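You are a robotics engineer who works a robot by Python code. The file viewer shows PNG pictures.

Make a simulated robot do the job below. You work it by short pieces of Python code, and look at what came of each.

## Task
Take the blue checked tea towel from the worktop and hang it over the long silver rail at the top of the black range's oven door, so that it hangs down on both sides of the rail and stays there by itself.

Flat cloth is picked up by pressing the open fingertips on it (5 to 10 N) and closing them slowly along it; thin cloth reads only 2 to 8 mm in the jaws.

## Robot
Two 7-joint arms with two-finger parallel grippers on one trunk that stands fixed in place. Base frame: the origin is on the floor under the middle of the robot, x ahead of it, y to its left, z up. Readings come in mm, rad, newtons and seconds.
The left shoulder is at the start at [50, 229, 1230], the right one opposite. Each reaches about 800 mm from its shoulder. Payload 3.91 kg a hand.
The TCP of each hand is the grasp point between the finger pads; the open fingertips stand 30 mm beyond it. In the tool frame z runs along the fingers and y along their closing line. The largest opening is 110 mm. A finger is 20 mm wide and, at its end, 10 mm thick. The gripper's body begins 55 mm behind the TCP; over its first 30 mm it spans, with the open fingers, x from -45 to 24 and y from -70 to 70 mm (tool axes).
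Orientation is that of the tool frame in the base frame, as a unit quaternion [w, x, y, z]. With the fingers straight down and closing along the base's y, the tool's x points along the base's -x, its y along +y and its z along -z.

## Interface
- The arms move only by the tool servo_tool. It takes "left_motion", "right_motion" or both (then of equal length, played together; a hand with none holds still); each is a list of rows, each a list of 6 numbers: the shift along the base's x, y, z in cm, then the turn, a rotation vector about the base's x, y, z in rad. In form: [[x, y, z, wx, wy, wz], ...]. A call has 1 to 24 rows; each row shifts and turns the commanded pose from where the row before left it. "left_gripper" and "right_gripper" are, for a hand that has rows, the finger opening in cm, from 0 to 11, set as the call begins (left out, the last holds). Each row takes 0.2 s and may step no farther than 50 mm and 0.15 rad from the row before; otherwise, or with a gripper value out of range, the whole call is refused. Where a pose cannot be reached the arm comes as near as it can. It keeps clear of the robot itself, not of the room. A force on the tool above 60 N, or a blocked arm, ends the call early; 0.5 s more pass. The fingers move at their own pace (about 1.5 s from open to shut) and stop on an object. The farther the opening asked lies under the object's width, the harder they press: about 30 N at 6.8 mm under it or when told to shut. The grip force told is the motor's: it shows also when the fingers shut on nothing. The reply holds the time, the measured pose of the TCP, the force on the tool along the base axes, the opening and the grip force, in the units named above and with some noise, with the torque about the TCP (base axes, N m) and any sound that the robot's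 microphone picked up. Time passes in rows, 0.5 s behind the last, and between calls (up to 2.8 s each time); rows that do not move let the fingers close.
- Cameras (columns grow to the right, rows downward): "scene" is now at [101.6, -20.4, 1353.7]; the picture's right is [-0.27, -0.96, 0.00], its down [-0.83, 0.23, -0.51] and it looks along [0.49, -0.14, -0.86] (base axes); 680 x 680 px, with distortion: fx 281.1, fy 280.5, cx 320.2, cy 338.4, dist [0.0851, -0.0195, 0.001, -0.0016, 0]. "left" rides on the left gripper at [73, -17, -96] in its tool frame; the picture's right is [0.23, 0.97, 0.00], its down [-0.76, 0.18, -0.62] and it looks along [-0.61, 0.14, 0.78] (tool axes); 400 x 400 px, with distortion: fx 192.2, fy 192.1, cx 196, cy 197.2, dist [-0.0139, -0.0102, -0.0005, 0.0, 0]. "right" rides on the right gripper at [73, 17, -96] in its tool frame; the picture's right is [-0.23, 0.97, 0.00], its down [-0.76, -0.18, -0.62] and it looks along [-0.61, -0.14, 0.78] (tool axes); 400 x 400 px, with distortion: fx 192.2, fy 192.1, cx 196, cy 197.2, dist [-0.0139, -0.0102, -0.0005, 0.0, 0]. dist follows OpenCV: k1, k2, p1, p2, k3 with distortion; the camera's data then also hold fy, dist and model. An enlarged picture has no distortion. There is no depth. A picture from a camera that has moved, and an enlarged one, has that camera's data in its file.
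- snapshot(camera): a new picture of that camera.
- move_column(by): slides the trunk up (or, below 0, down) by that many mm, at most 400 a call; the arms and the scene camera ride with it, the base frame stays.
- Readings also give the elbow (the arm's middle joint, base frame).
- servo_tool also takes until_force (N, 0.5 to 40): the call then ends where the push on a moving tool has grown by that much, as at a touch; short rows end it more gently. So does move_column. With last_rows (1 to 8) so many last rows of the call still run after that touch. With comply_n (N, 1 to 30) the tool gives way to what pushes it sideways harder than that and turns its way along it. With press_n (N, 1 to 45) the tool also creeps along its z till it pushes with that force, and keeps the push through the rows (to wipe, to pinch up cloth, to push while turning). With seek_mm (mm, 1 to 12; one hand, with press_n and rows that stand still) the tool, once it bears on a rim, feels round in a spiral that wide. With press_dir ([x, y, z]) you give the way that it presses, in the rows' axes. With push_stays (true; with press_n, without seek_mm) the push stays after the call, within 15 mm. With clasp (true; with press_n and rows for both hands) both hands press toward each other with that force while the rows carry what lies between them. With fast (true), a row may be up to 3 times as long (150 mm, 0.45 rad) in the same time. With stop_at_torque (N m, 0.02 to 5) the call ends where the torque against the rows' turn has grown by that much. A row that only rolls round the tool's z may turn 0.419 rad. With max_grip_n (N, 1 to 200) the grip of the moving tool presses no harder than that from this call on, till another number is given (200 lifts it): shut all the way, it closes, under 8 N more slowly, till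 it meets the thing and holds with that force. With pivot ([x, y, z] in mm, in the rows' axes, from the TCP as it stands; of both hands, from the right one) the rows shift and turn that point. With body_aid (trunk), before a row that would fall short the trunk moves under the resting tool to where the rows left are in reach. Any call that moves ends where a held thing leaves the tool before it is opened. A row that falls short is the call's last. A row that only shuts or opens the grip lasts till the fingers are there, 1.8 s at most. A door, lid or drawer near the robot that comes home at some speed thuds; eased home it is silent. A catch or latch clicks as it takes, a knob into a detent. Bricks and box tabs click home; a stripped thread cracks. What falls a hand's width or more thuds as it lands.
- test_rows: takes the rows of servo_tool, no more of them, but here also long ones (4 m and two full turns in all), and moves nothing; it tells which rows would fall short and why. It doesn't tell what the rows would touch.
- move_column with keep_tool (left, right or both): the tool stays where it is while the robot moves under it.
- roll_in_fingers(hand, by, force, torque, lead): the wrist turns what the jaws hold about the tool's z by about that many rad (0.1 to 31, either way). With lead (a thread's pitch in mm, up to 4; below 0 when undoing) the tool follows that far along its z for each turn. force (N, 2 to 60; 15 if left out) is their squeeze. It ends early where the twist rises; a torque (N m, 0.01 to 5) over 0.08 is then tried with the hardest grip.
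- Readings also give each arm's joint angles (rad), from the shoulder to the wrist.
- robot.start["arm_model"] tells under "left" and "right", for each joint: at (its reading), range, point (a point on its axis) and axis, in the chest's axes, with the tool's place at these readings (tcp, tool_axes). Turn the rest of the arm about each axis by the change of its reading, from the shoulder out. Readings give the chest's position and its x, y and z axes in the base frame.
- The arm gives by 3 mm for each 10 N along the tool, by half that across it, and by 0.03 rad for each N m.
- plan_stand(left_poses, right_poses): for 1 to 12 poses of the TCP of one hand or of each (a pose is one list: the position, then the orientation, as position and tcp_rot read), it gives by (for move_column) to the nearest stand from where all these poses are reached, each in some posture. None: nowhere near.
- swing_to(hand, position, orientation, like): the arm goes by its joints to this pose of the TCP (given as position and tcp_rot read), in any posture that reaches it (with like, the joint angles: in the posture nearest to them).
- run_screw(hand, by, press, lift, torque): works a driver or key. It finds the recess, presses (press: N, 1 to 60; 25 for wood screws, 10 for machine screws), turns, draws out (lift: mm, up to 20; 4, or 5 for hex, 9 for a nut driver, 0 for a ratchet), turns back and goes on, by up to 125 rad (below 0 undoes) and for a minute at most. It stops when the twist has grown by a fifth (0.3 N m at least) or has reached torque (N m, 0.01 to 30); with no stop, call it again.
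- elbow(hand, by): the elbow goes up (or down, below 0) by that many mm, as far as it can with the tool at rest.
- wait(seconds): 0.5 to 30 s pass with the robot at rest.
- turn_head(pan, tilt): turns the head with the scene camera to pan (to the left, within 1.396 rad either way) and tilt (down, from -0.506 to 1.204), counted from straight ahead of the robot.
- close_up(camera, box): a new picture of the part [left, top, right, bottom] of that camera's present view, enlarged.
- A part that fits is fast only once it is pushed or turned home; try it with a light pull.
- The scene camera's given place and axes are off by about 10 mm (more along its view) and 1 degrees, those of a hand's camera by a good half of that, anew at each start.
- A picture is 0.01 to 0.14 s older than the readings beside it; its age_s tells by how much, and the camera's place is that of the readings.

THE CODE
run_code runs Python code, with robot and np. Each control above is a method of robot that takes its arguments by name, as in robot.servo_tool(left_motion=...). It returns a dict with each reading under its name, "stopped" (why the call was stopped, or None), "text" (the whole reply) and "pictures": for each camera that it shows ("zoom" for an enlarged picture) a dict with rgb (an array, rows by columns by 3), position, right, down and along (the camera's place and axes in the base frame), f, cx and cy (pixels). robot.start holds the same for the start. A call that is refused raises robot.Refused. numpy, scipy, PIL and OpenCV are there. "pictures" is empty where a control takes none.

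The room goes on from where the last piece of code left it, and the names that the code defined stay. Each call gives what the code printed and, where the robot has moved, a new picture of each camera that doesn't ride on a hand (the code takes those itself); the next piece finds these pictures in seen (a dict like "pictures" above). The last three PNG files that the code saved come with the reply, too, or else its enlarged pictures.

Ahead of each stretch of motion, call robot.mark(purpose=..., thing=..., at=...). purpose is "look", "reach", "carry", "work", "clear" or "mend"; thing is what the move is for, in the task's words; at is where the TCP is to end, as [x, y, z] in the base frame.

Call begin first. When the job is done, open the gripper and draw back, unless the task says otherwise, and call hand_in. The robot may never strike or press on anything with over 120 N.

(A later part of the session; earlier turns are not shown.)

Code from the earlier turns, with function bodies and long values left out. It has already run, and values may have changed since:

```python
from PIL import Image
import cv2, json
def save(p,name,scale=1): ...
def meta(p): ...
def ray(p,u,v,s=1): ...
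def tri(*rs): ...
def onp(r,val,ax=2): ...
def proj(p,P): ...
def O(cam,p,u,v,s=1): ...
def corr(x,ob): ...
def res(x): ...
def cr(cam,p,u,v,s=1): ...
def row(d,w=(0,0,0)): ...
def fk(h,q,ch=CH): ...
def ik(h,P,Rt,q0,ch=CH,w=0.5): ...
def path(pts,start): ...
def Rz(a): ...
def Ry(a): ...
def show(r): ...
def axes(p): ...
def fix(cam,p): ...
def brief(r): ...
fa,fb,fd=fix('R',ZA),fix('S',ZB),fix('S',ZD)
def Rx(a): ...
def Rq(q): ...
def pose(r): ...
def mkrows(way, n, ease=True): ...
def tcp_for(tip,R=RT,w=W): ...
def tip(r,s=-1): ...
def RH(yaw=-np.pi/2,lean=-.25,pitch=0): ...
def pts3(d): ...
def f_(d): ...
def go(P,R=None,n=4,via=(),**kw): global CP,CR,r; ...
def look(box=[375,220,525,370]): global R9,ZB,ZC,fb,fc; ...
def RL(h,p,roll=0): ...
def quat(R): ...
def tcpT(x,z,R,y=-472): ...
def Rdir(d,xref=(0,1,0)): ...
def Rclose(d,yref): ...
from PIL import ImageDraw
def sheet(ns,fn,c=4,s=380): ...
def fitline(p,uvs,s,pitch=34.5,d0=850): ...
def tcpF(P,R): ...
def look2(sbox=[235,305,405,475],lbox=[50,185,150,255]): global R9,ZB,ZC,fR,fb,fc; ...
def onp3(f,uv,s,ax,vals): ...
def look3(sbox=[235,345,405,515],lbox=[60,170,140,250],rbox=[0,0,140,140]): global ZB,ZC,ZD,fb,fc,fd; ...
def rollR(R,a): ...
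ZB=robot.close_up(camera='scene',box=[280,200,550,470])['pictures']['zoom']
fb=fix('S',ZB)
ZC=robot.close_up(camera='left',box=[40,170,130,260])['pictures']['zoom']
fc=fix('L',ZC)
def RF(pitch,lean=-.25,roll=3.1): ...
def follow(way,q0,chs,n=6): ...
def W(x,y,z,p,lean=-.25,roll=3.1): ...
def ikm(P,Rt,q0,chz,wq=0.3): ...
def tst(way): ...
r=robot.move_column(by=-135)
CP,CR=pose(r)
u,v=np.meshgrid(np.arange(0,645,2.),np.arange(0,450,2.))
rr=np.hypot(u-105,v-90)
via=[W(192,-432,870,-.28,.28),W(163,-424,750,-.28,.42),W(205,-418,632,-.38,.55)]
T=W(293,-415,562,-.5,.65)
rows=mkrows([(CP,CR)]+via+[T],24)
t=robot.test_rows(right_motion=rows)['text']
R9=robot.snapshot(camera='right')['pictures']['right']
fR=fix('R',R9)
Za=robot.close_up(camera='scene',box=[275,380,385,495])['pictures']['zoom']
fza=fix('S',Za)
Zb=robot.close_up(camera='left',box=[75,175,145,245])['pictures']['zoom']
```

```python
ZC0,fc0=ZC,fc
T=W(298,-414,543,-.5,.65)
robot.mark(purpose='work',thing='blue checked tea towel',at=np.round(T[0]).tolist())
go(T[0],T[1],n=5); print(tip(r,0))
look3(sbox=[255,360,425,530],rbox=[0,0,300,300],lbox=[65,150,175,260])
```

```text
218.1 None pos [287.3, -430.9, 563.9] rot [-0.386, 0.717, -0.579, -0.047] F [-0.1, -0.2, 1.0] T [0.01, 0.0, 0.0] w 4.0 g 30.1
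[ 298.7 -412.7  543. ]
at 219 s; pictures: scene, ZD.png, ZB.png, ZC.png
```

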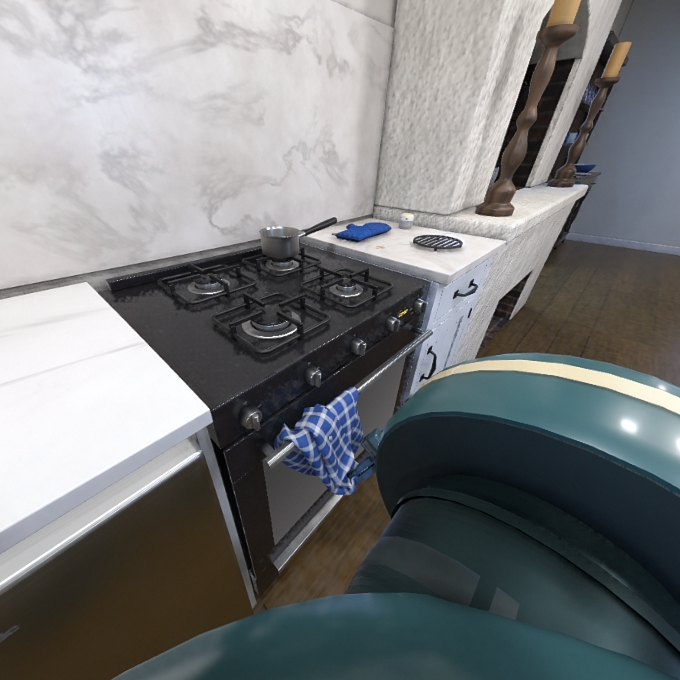

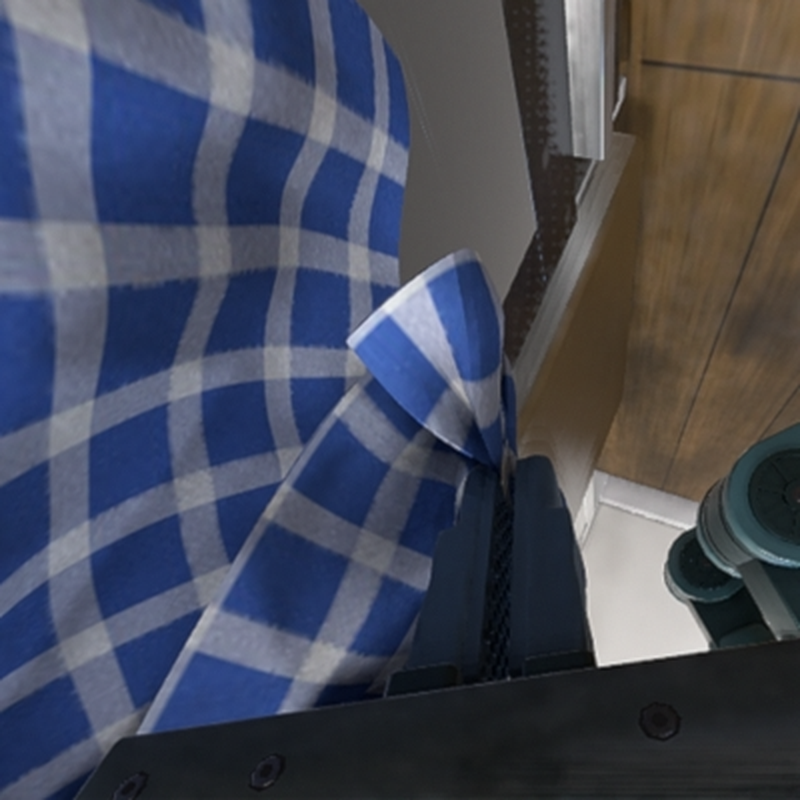

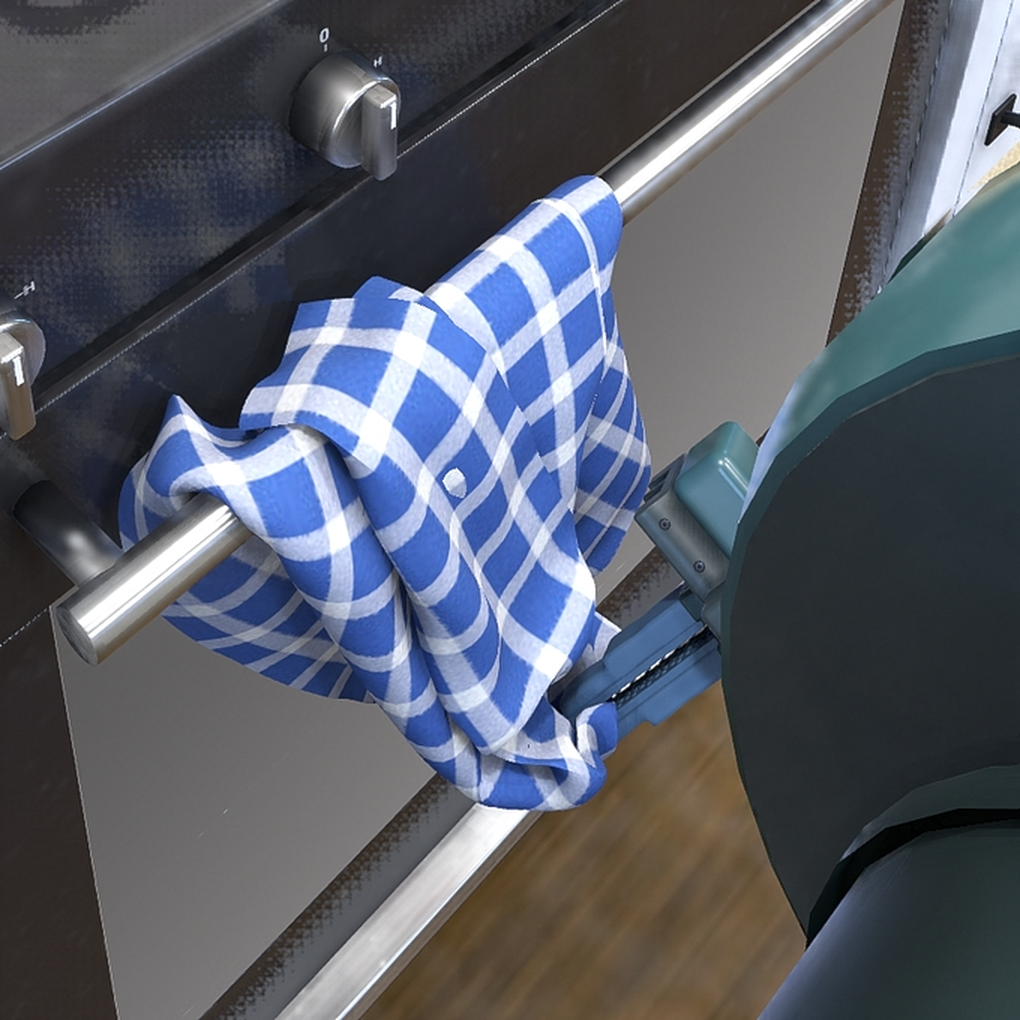

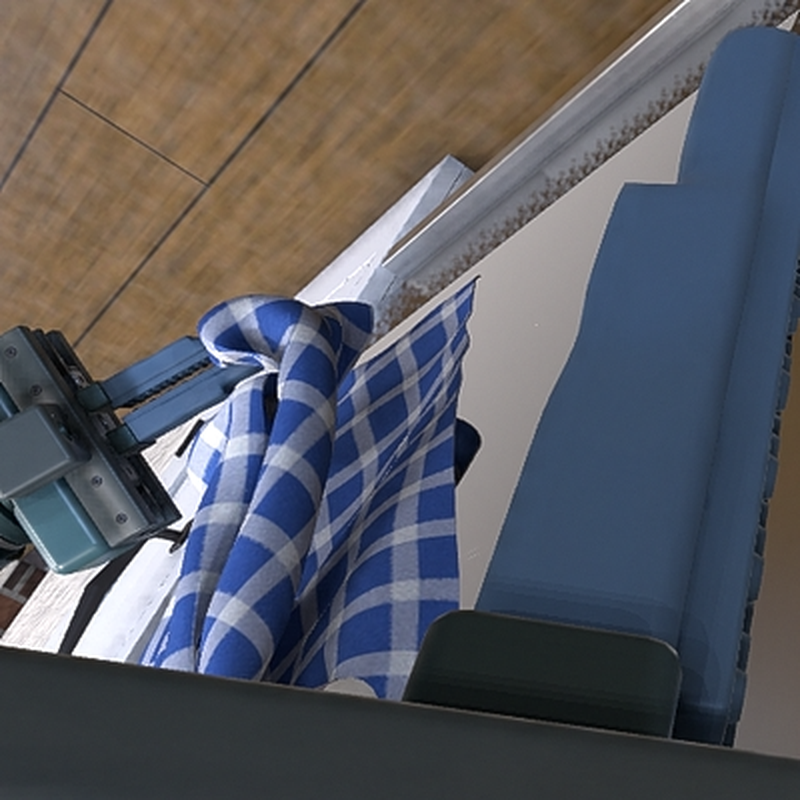

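```python
print('corner',tri(ray(fd,400,62,2),ray(fc,479,276,2)))
ZC1,fc1,ZB1=ZC,fc,ZB
T=W(303,-413,573,-.5,.65)
robot.mark(purpose='work',thing='blue checked tea towel',at=np.round(T[0]).tolist())
go(T[0],T[1],n=5); print(tip(r,0))
ZC2=robot.close_up(camera='left',box=[65,150,175,260])['pictures']['zoom']
w=robot.wait(seconds=5); print(w['right_mean force'])
look3(sbox=[255,360,425,530],rbox=[0,0,300,300],lbox=[65,150,175,260])
def crop(p,b=(190,110,280,250),s=4): return Image.fromarray(np.asarray(p['rgb']).astype(np.uint8)).crop(b).resize(((b[2]-b[0])*s,(b[3]-b[1])*s),Image.LANCZOS)
def strip(ps,fn):
    ims=[crop(p) for p in ps]; Wd=Image.new('RGB',(sum(i.width for i in ims),ims[0].height)); x=0
    for i in ims: Wd.paste(i,(x,0)); x+=i.width
    d=ImageDraw.Draw(Wd)
    for y in range(0,Wd.height,80): d.line([(0,y),(Wd.width,y)],fill=(255,0,0))
    Wd.save(fn)
strip([ZC1,ZC2,ZC],'cmp.png')
```

```text
corner (array([ 377.5, -443.7,  426. ]), [2.2, 2.2])
220.0 None pos [292.4, -430.6, 593.0] rot [-0.388, 0.718, -0.577, -0.047] F [0.3, -0.2, -0.2] T [-0.04, 0.01, 0.01] w 4.0 g 30.0
[ 303.8 -412.3  572.2]
[-0.01, -0.13, -0.14]
at 225 s; pictures: scene, ZB.png, ZC.png, cmp.png
```

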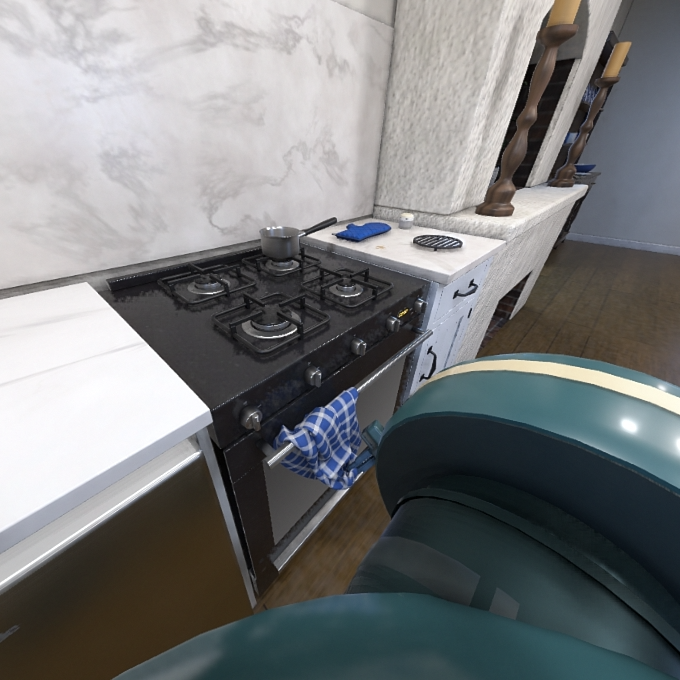

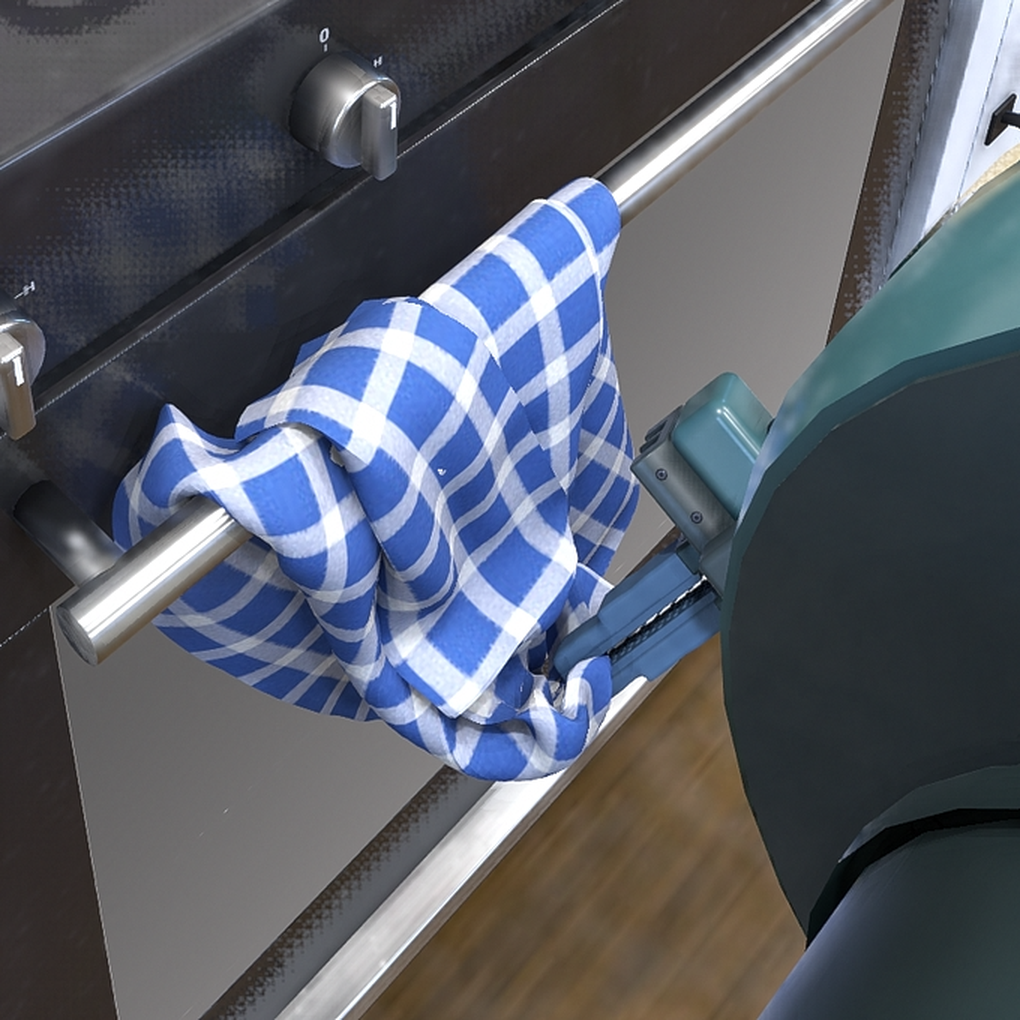

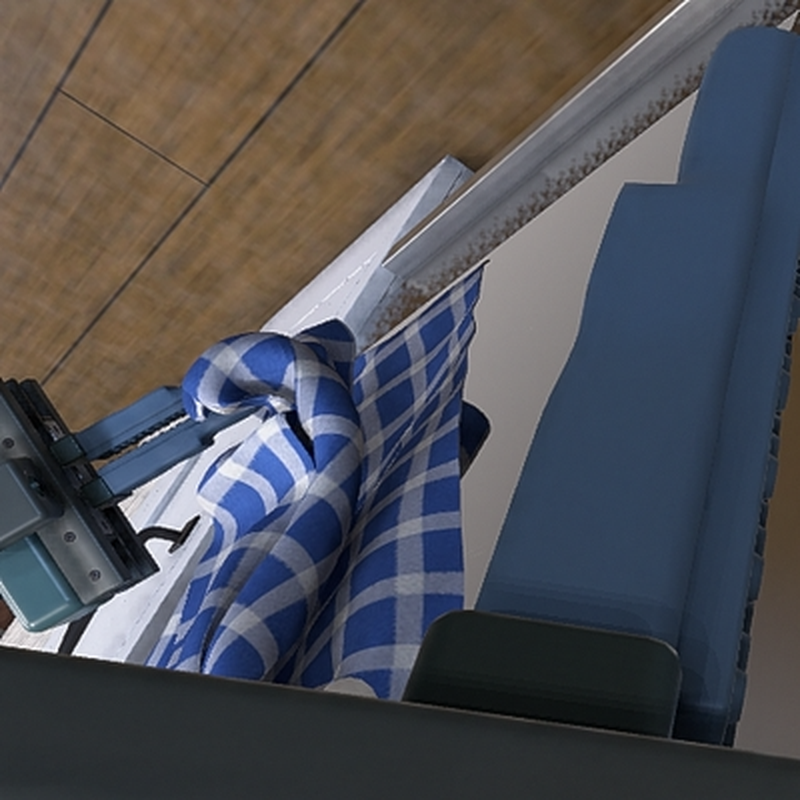

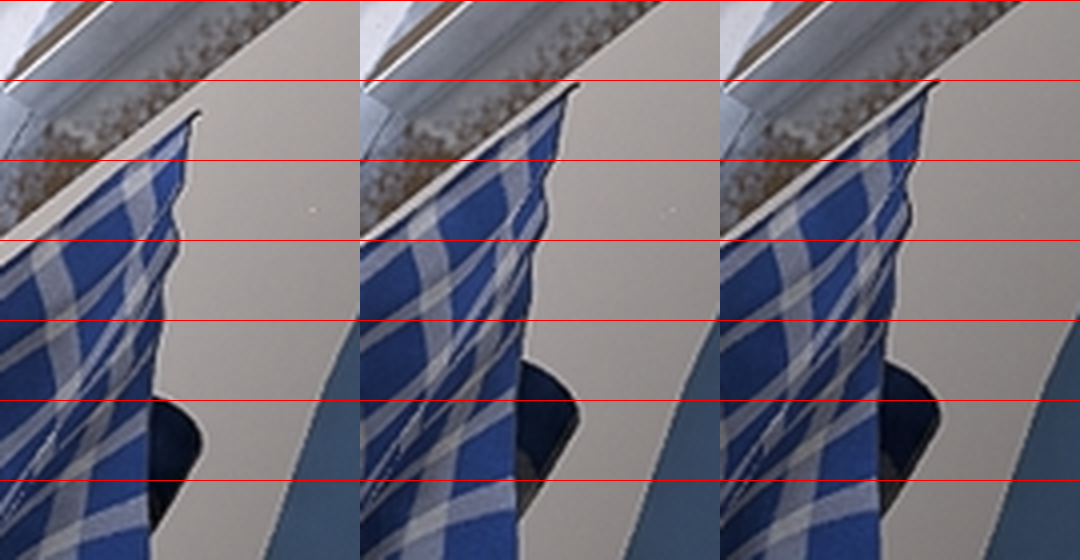

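```python
ZC3=ZC
robot.mark(purpose='clear',thing='blue checked tea towel',at=np.round(CP).tolist())
r=robot.servo_tool(right_motion=[[0,0,0,0,0,0]]*3,right_gripper=3.0); brief(r)
look3(sbox=[255,360,425,530],rbox=[0,0,300,300],lbox=[65,150,175,260])
```

```text
226.2 None pos [292.3, -430.7, 592.6] rot [-0.388, 0.718, -0.577, -0.047] F [-0.6, -0.5, 0.4] T [-0.01, 0.0, -0.02] w 29.9 g 0.0
at 226 s; pictures: scene, ZD.png, ZB.png, ZC.png
```

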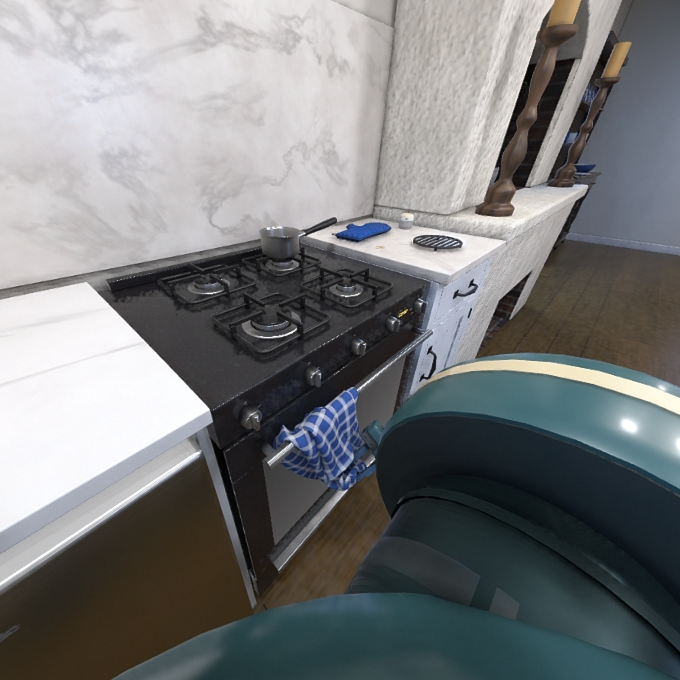

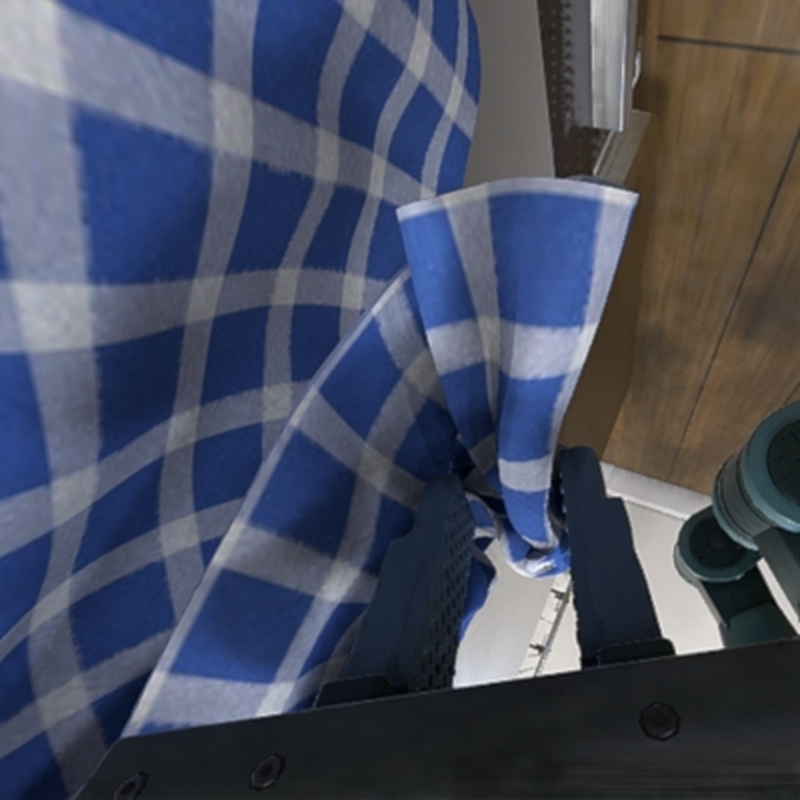

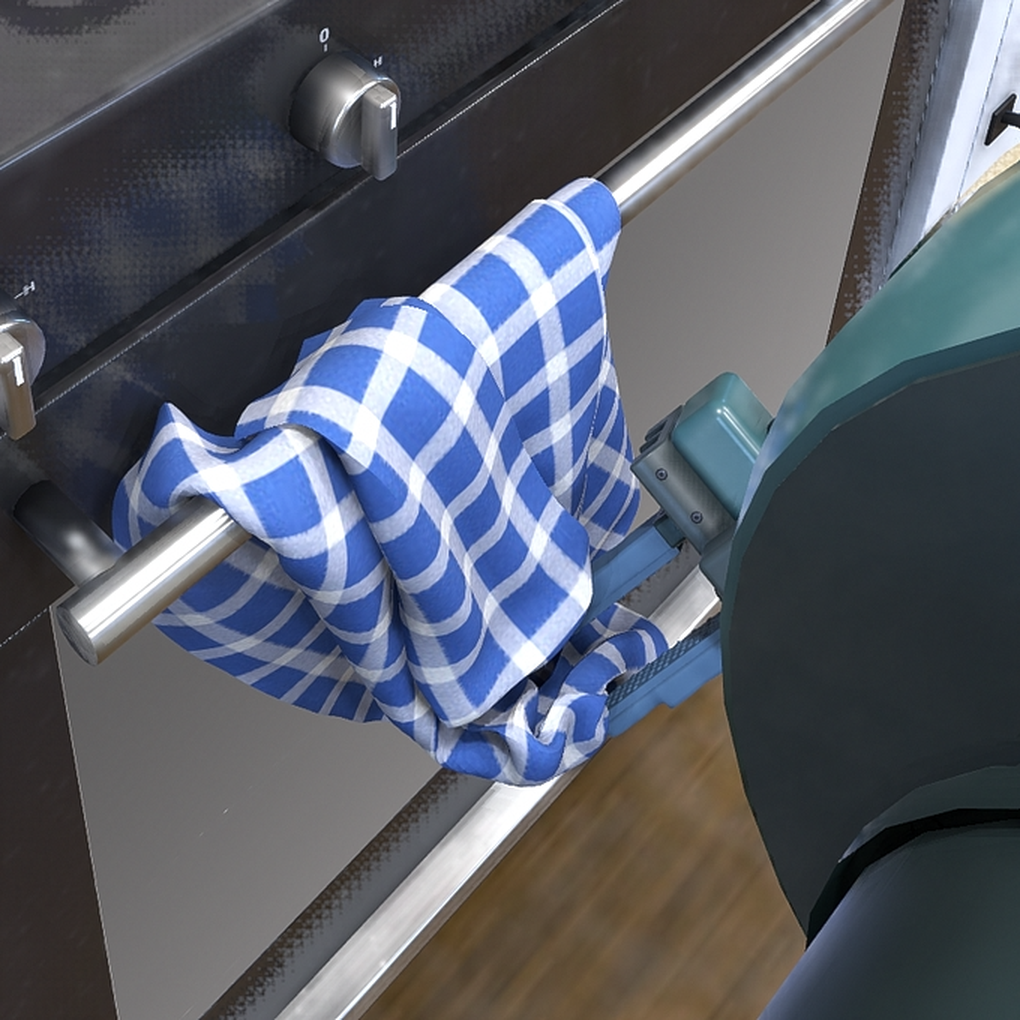

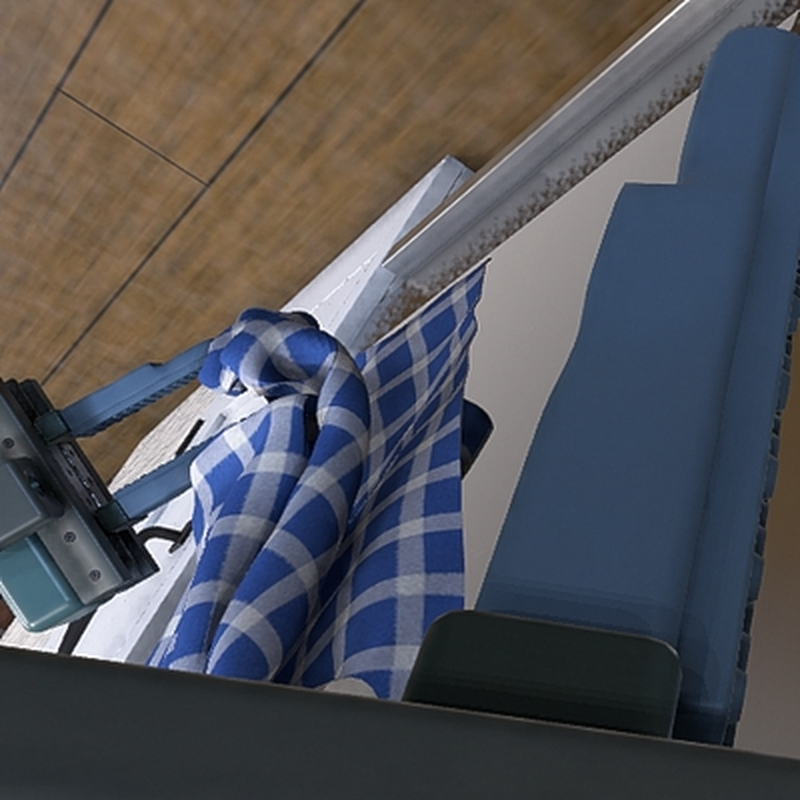

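```python
P=CP+np.array([-105,-125,5.])
via=[(CP+np.array([-25,-30,-6.]),CR),(CP+np.array([-55,-65,-6.]),CR)]
rows=mkrows([(CP,CR)]+via+[(P,CR)],16)
t=robot.test_rows(right_motion=rows)['text']; print(t)
if t.startswith('every'):
    robot.mark(purpose='clear',thing='blue checked tea towel',at=np.round(P).tolist())
    go(P,n=16,via=via,right_gripper=4.5); print(tip(r,0))
    look3(sbox=[255,360,425,530],rbox=[0,0,400,400],lbox=[65,150,175,260])
```

```text
every row is in reach
229.8 None pos [186.9, -557.2, 599.6] rot [-0.387, 0.718, -0.577, -0.046] F [-0.1, 1.6, 0.2] T [-0.01, 0.0, -0.01] w 45.1 g 0.0
[ 198.3 -538.9  578.7]
at 230 s; pictures: scene, ZD.png, ZB.png, ZC.png
```

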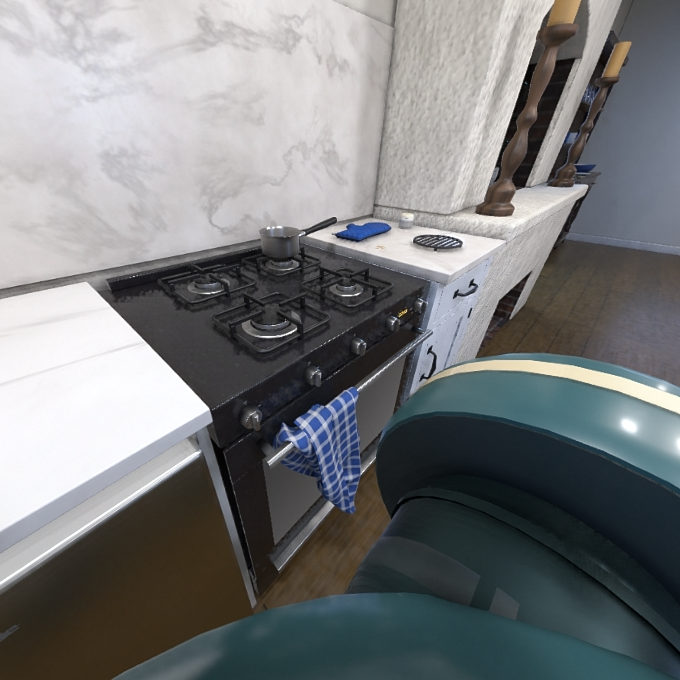

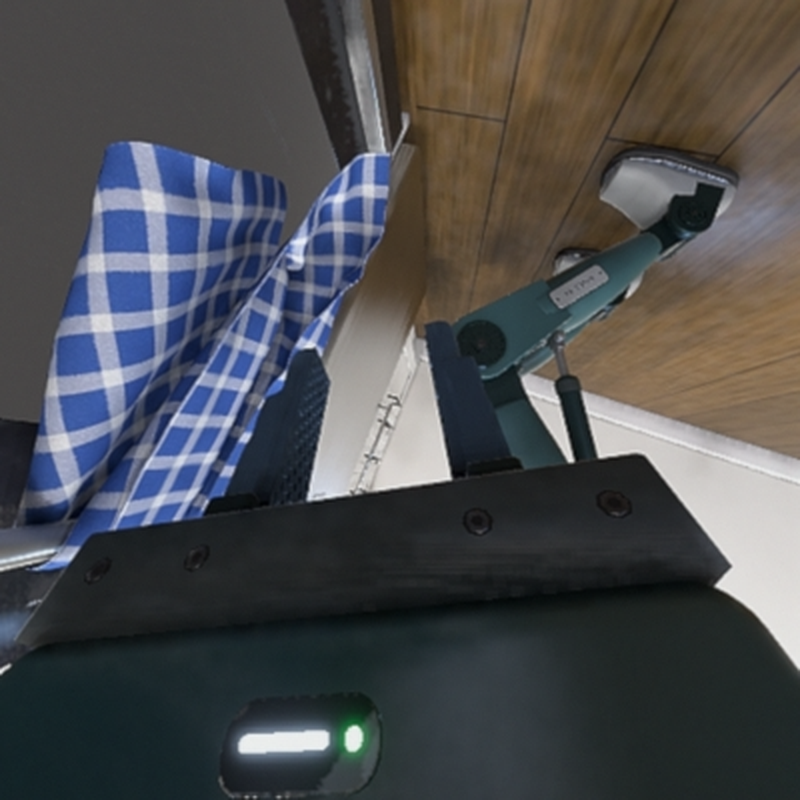

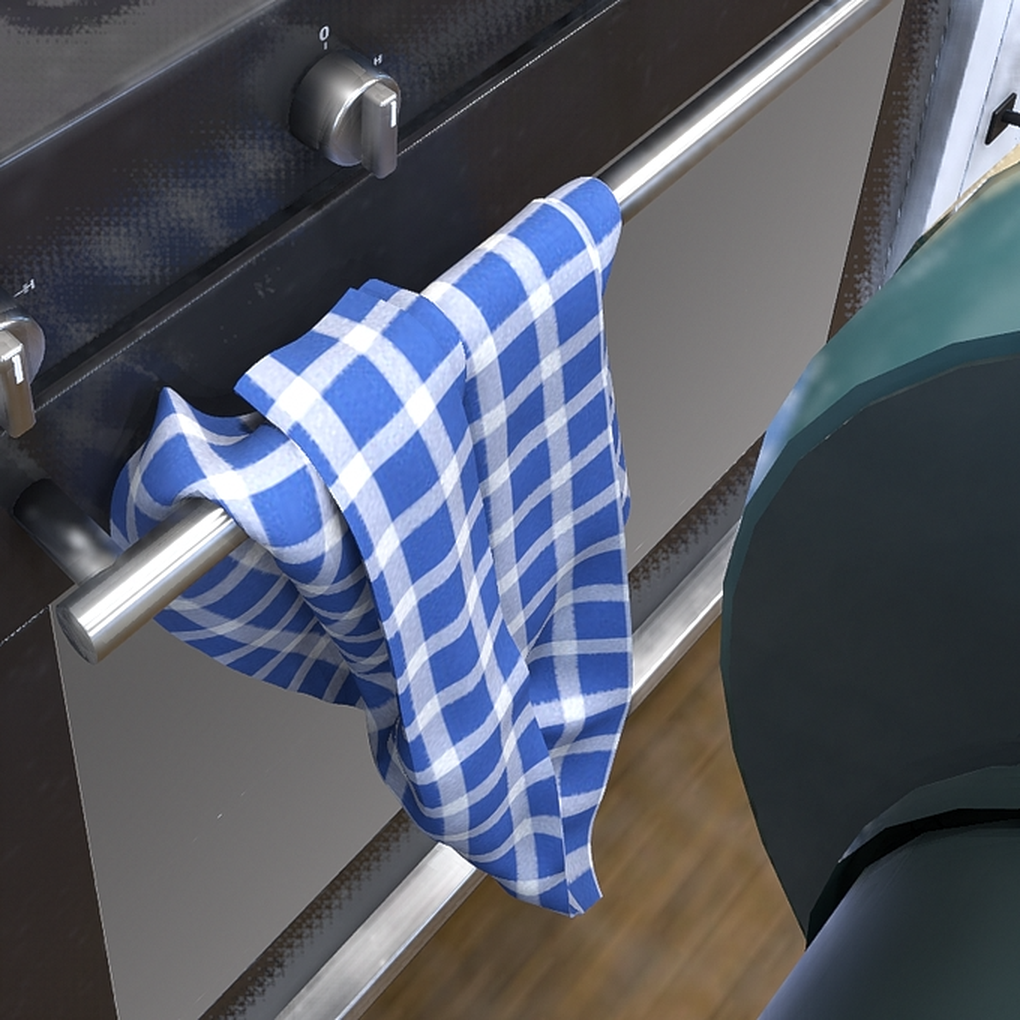

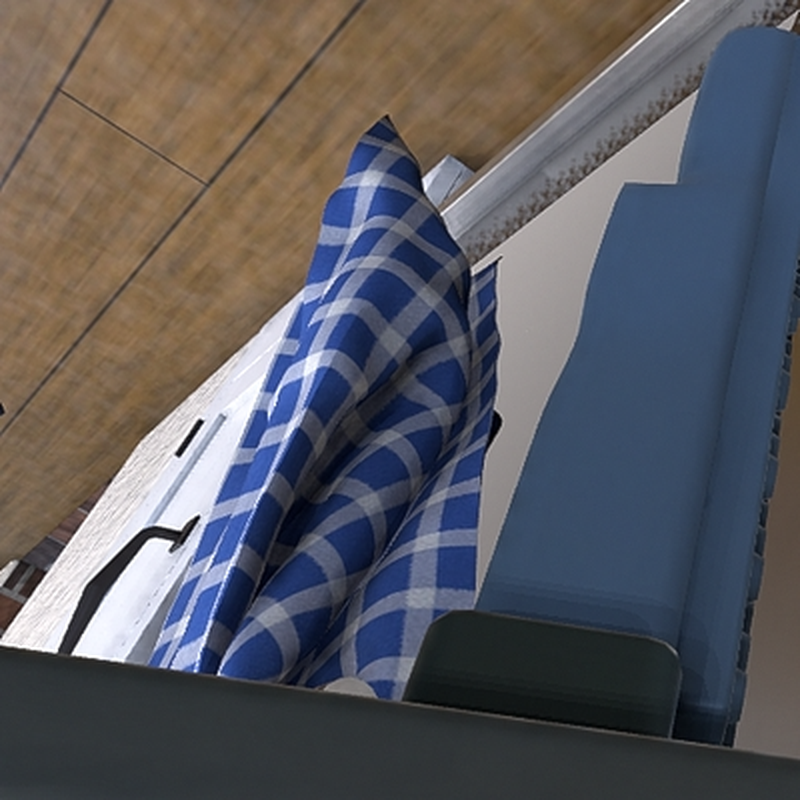

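```python
print('front tip',tri(ray(fb,575,916,1.5),ray(fc,388,115,2)))
print('rear tip',tri(ray(fd,283,182,2),ray(fc,501,258,2)))
A0=(ZB,ZC)
w=robot.wait(seconds=25); print(w['t'],w['right_mean force'])
look3(sbox=[255,360,425,530],rbox=[0,0,400,400],lbox=[65,150,175,260])
def flow(a,b):
    g=lambda p: cv2.cvtColor(np.asarray(p['rgb']).astype(np.uint8),cv2.COLOR_RGB2GRAY)
    A=np.asarray(a['rgb']).astype(int); m=((A[...,2]-A[...,0])>45).astype(np.uint8)*255
    pts=cv2.goodFeaturesToTrack(g(a),200,.05,6,mask=m); n,st,_=cv2.calcOpticalFlowPyrLK(g(a),g(b),pts,None)
    d=np.linalg.norm((n-pts)[st==1],axis=1); return len(d),np.round(np.median(d),2),np.round(np.percentile(d,90),2)
print('px shift',flow(A0[0],ZB),flow(A0[1],ZC))
Za=robot.close_up(camera='scene',box=[225,270,445,450])['pictures']['zoom']; save(Za,'Za.png',1.6)
```

```text
front tip (array([ 281.1, -408. ,  394.6]), [0.8, 0.8])
rear tip (array([ 379.9, -428.4,  417.4]), [2.3, 2.3])
254.8 [0.06, 0.0, -0.01]
px shift (200, np.float32(0.14), np.float32(0.49)) (79, np.float32(0.22), np.float32(0.51))
at 255 s; pictures: scene, ZB.png, ZC.png, Za.png
```

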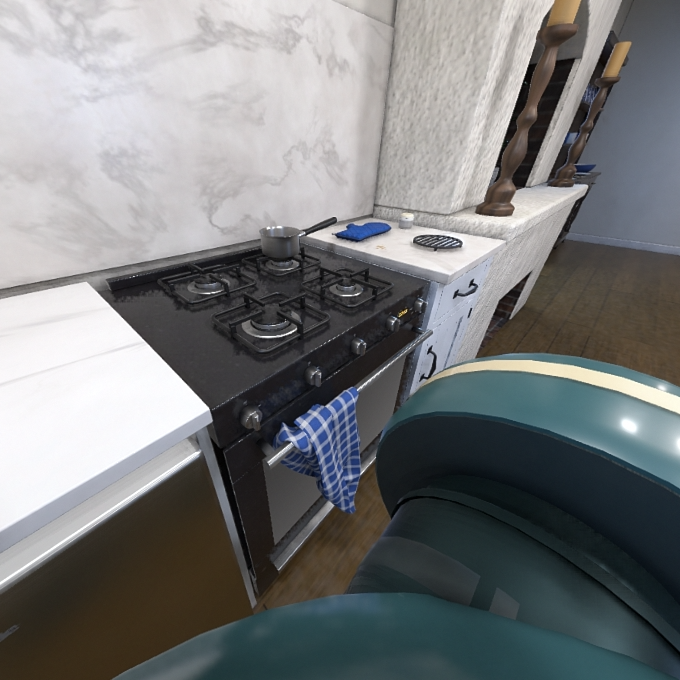

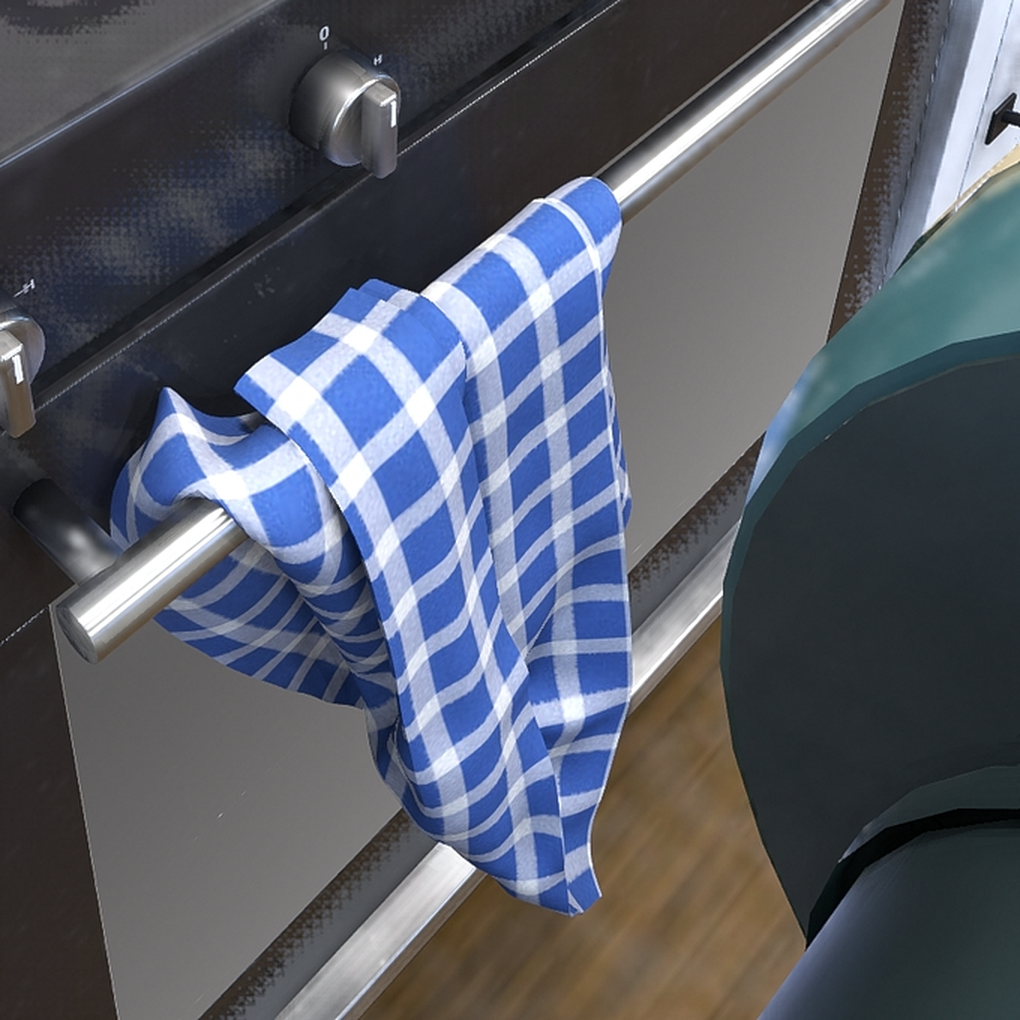

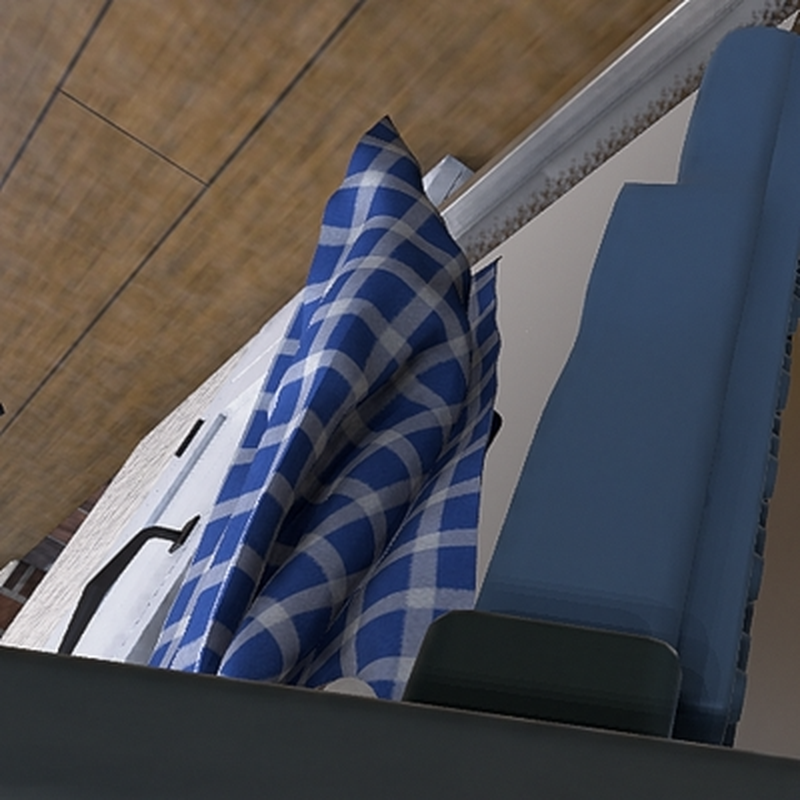

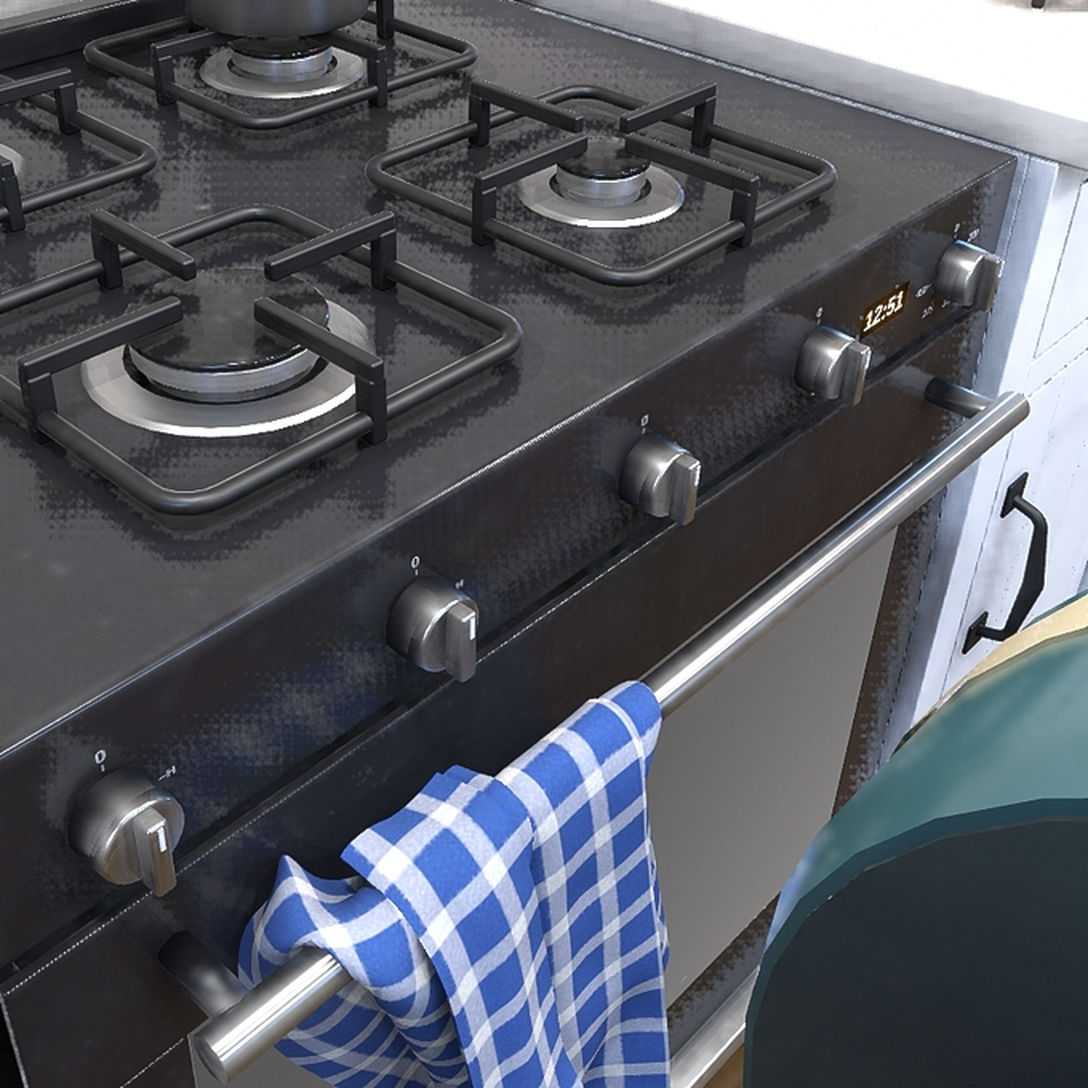

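Request:
hand_in()

```text
Handed in.
```

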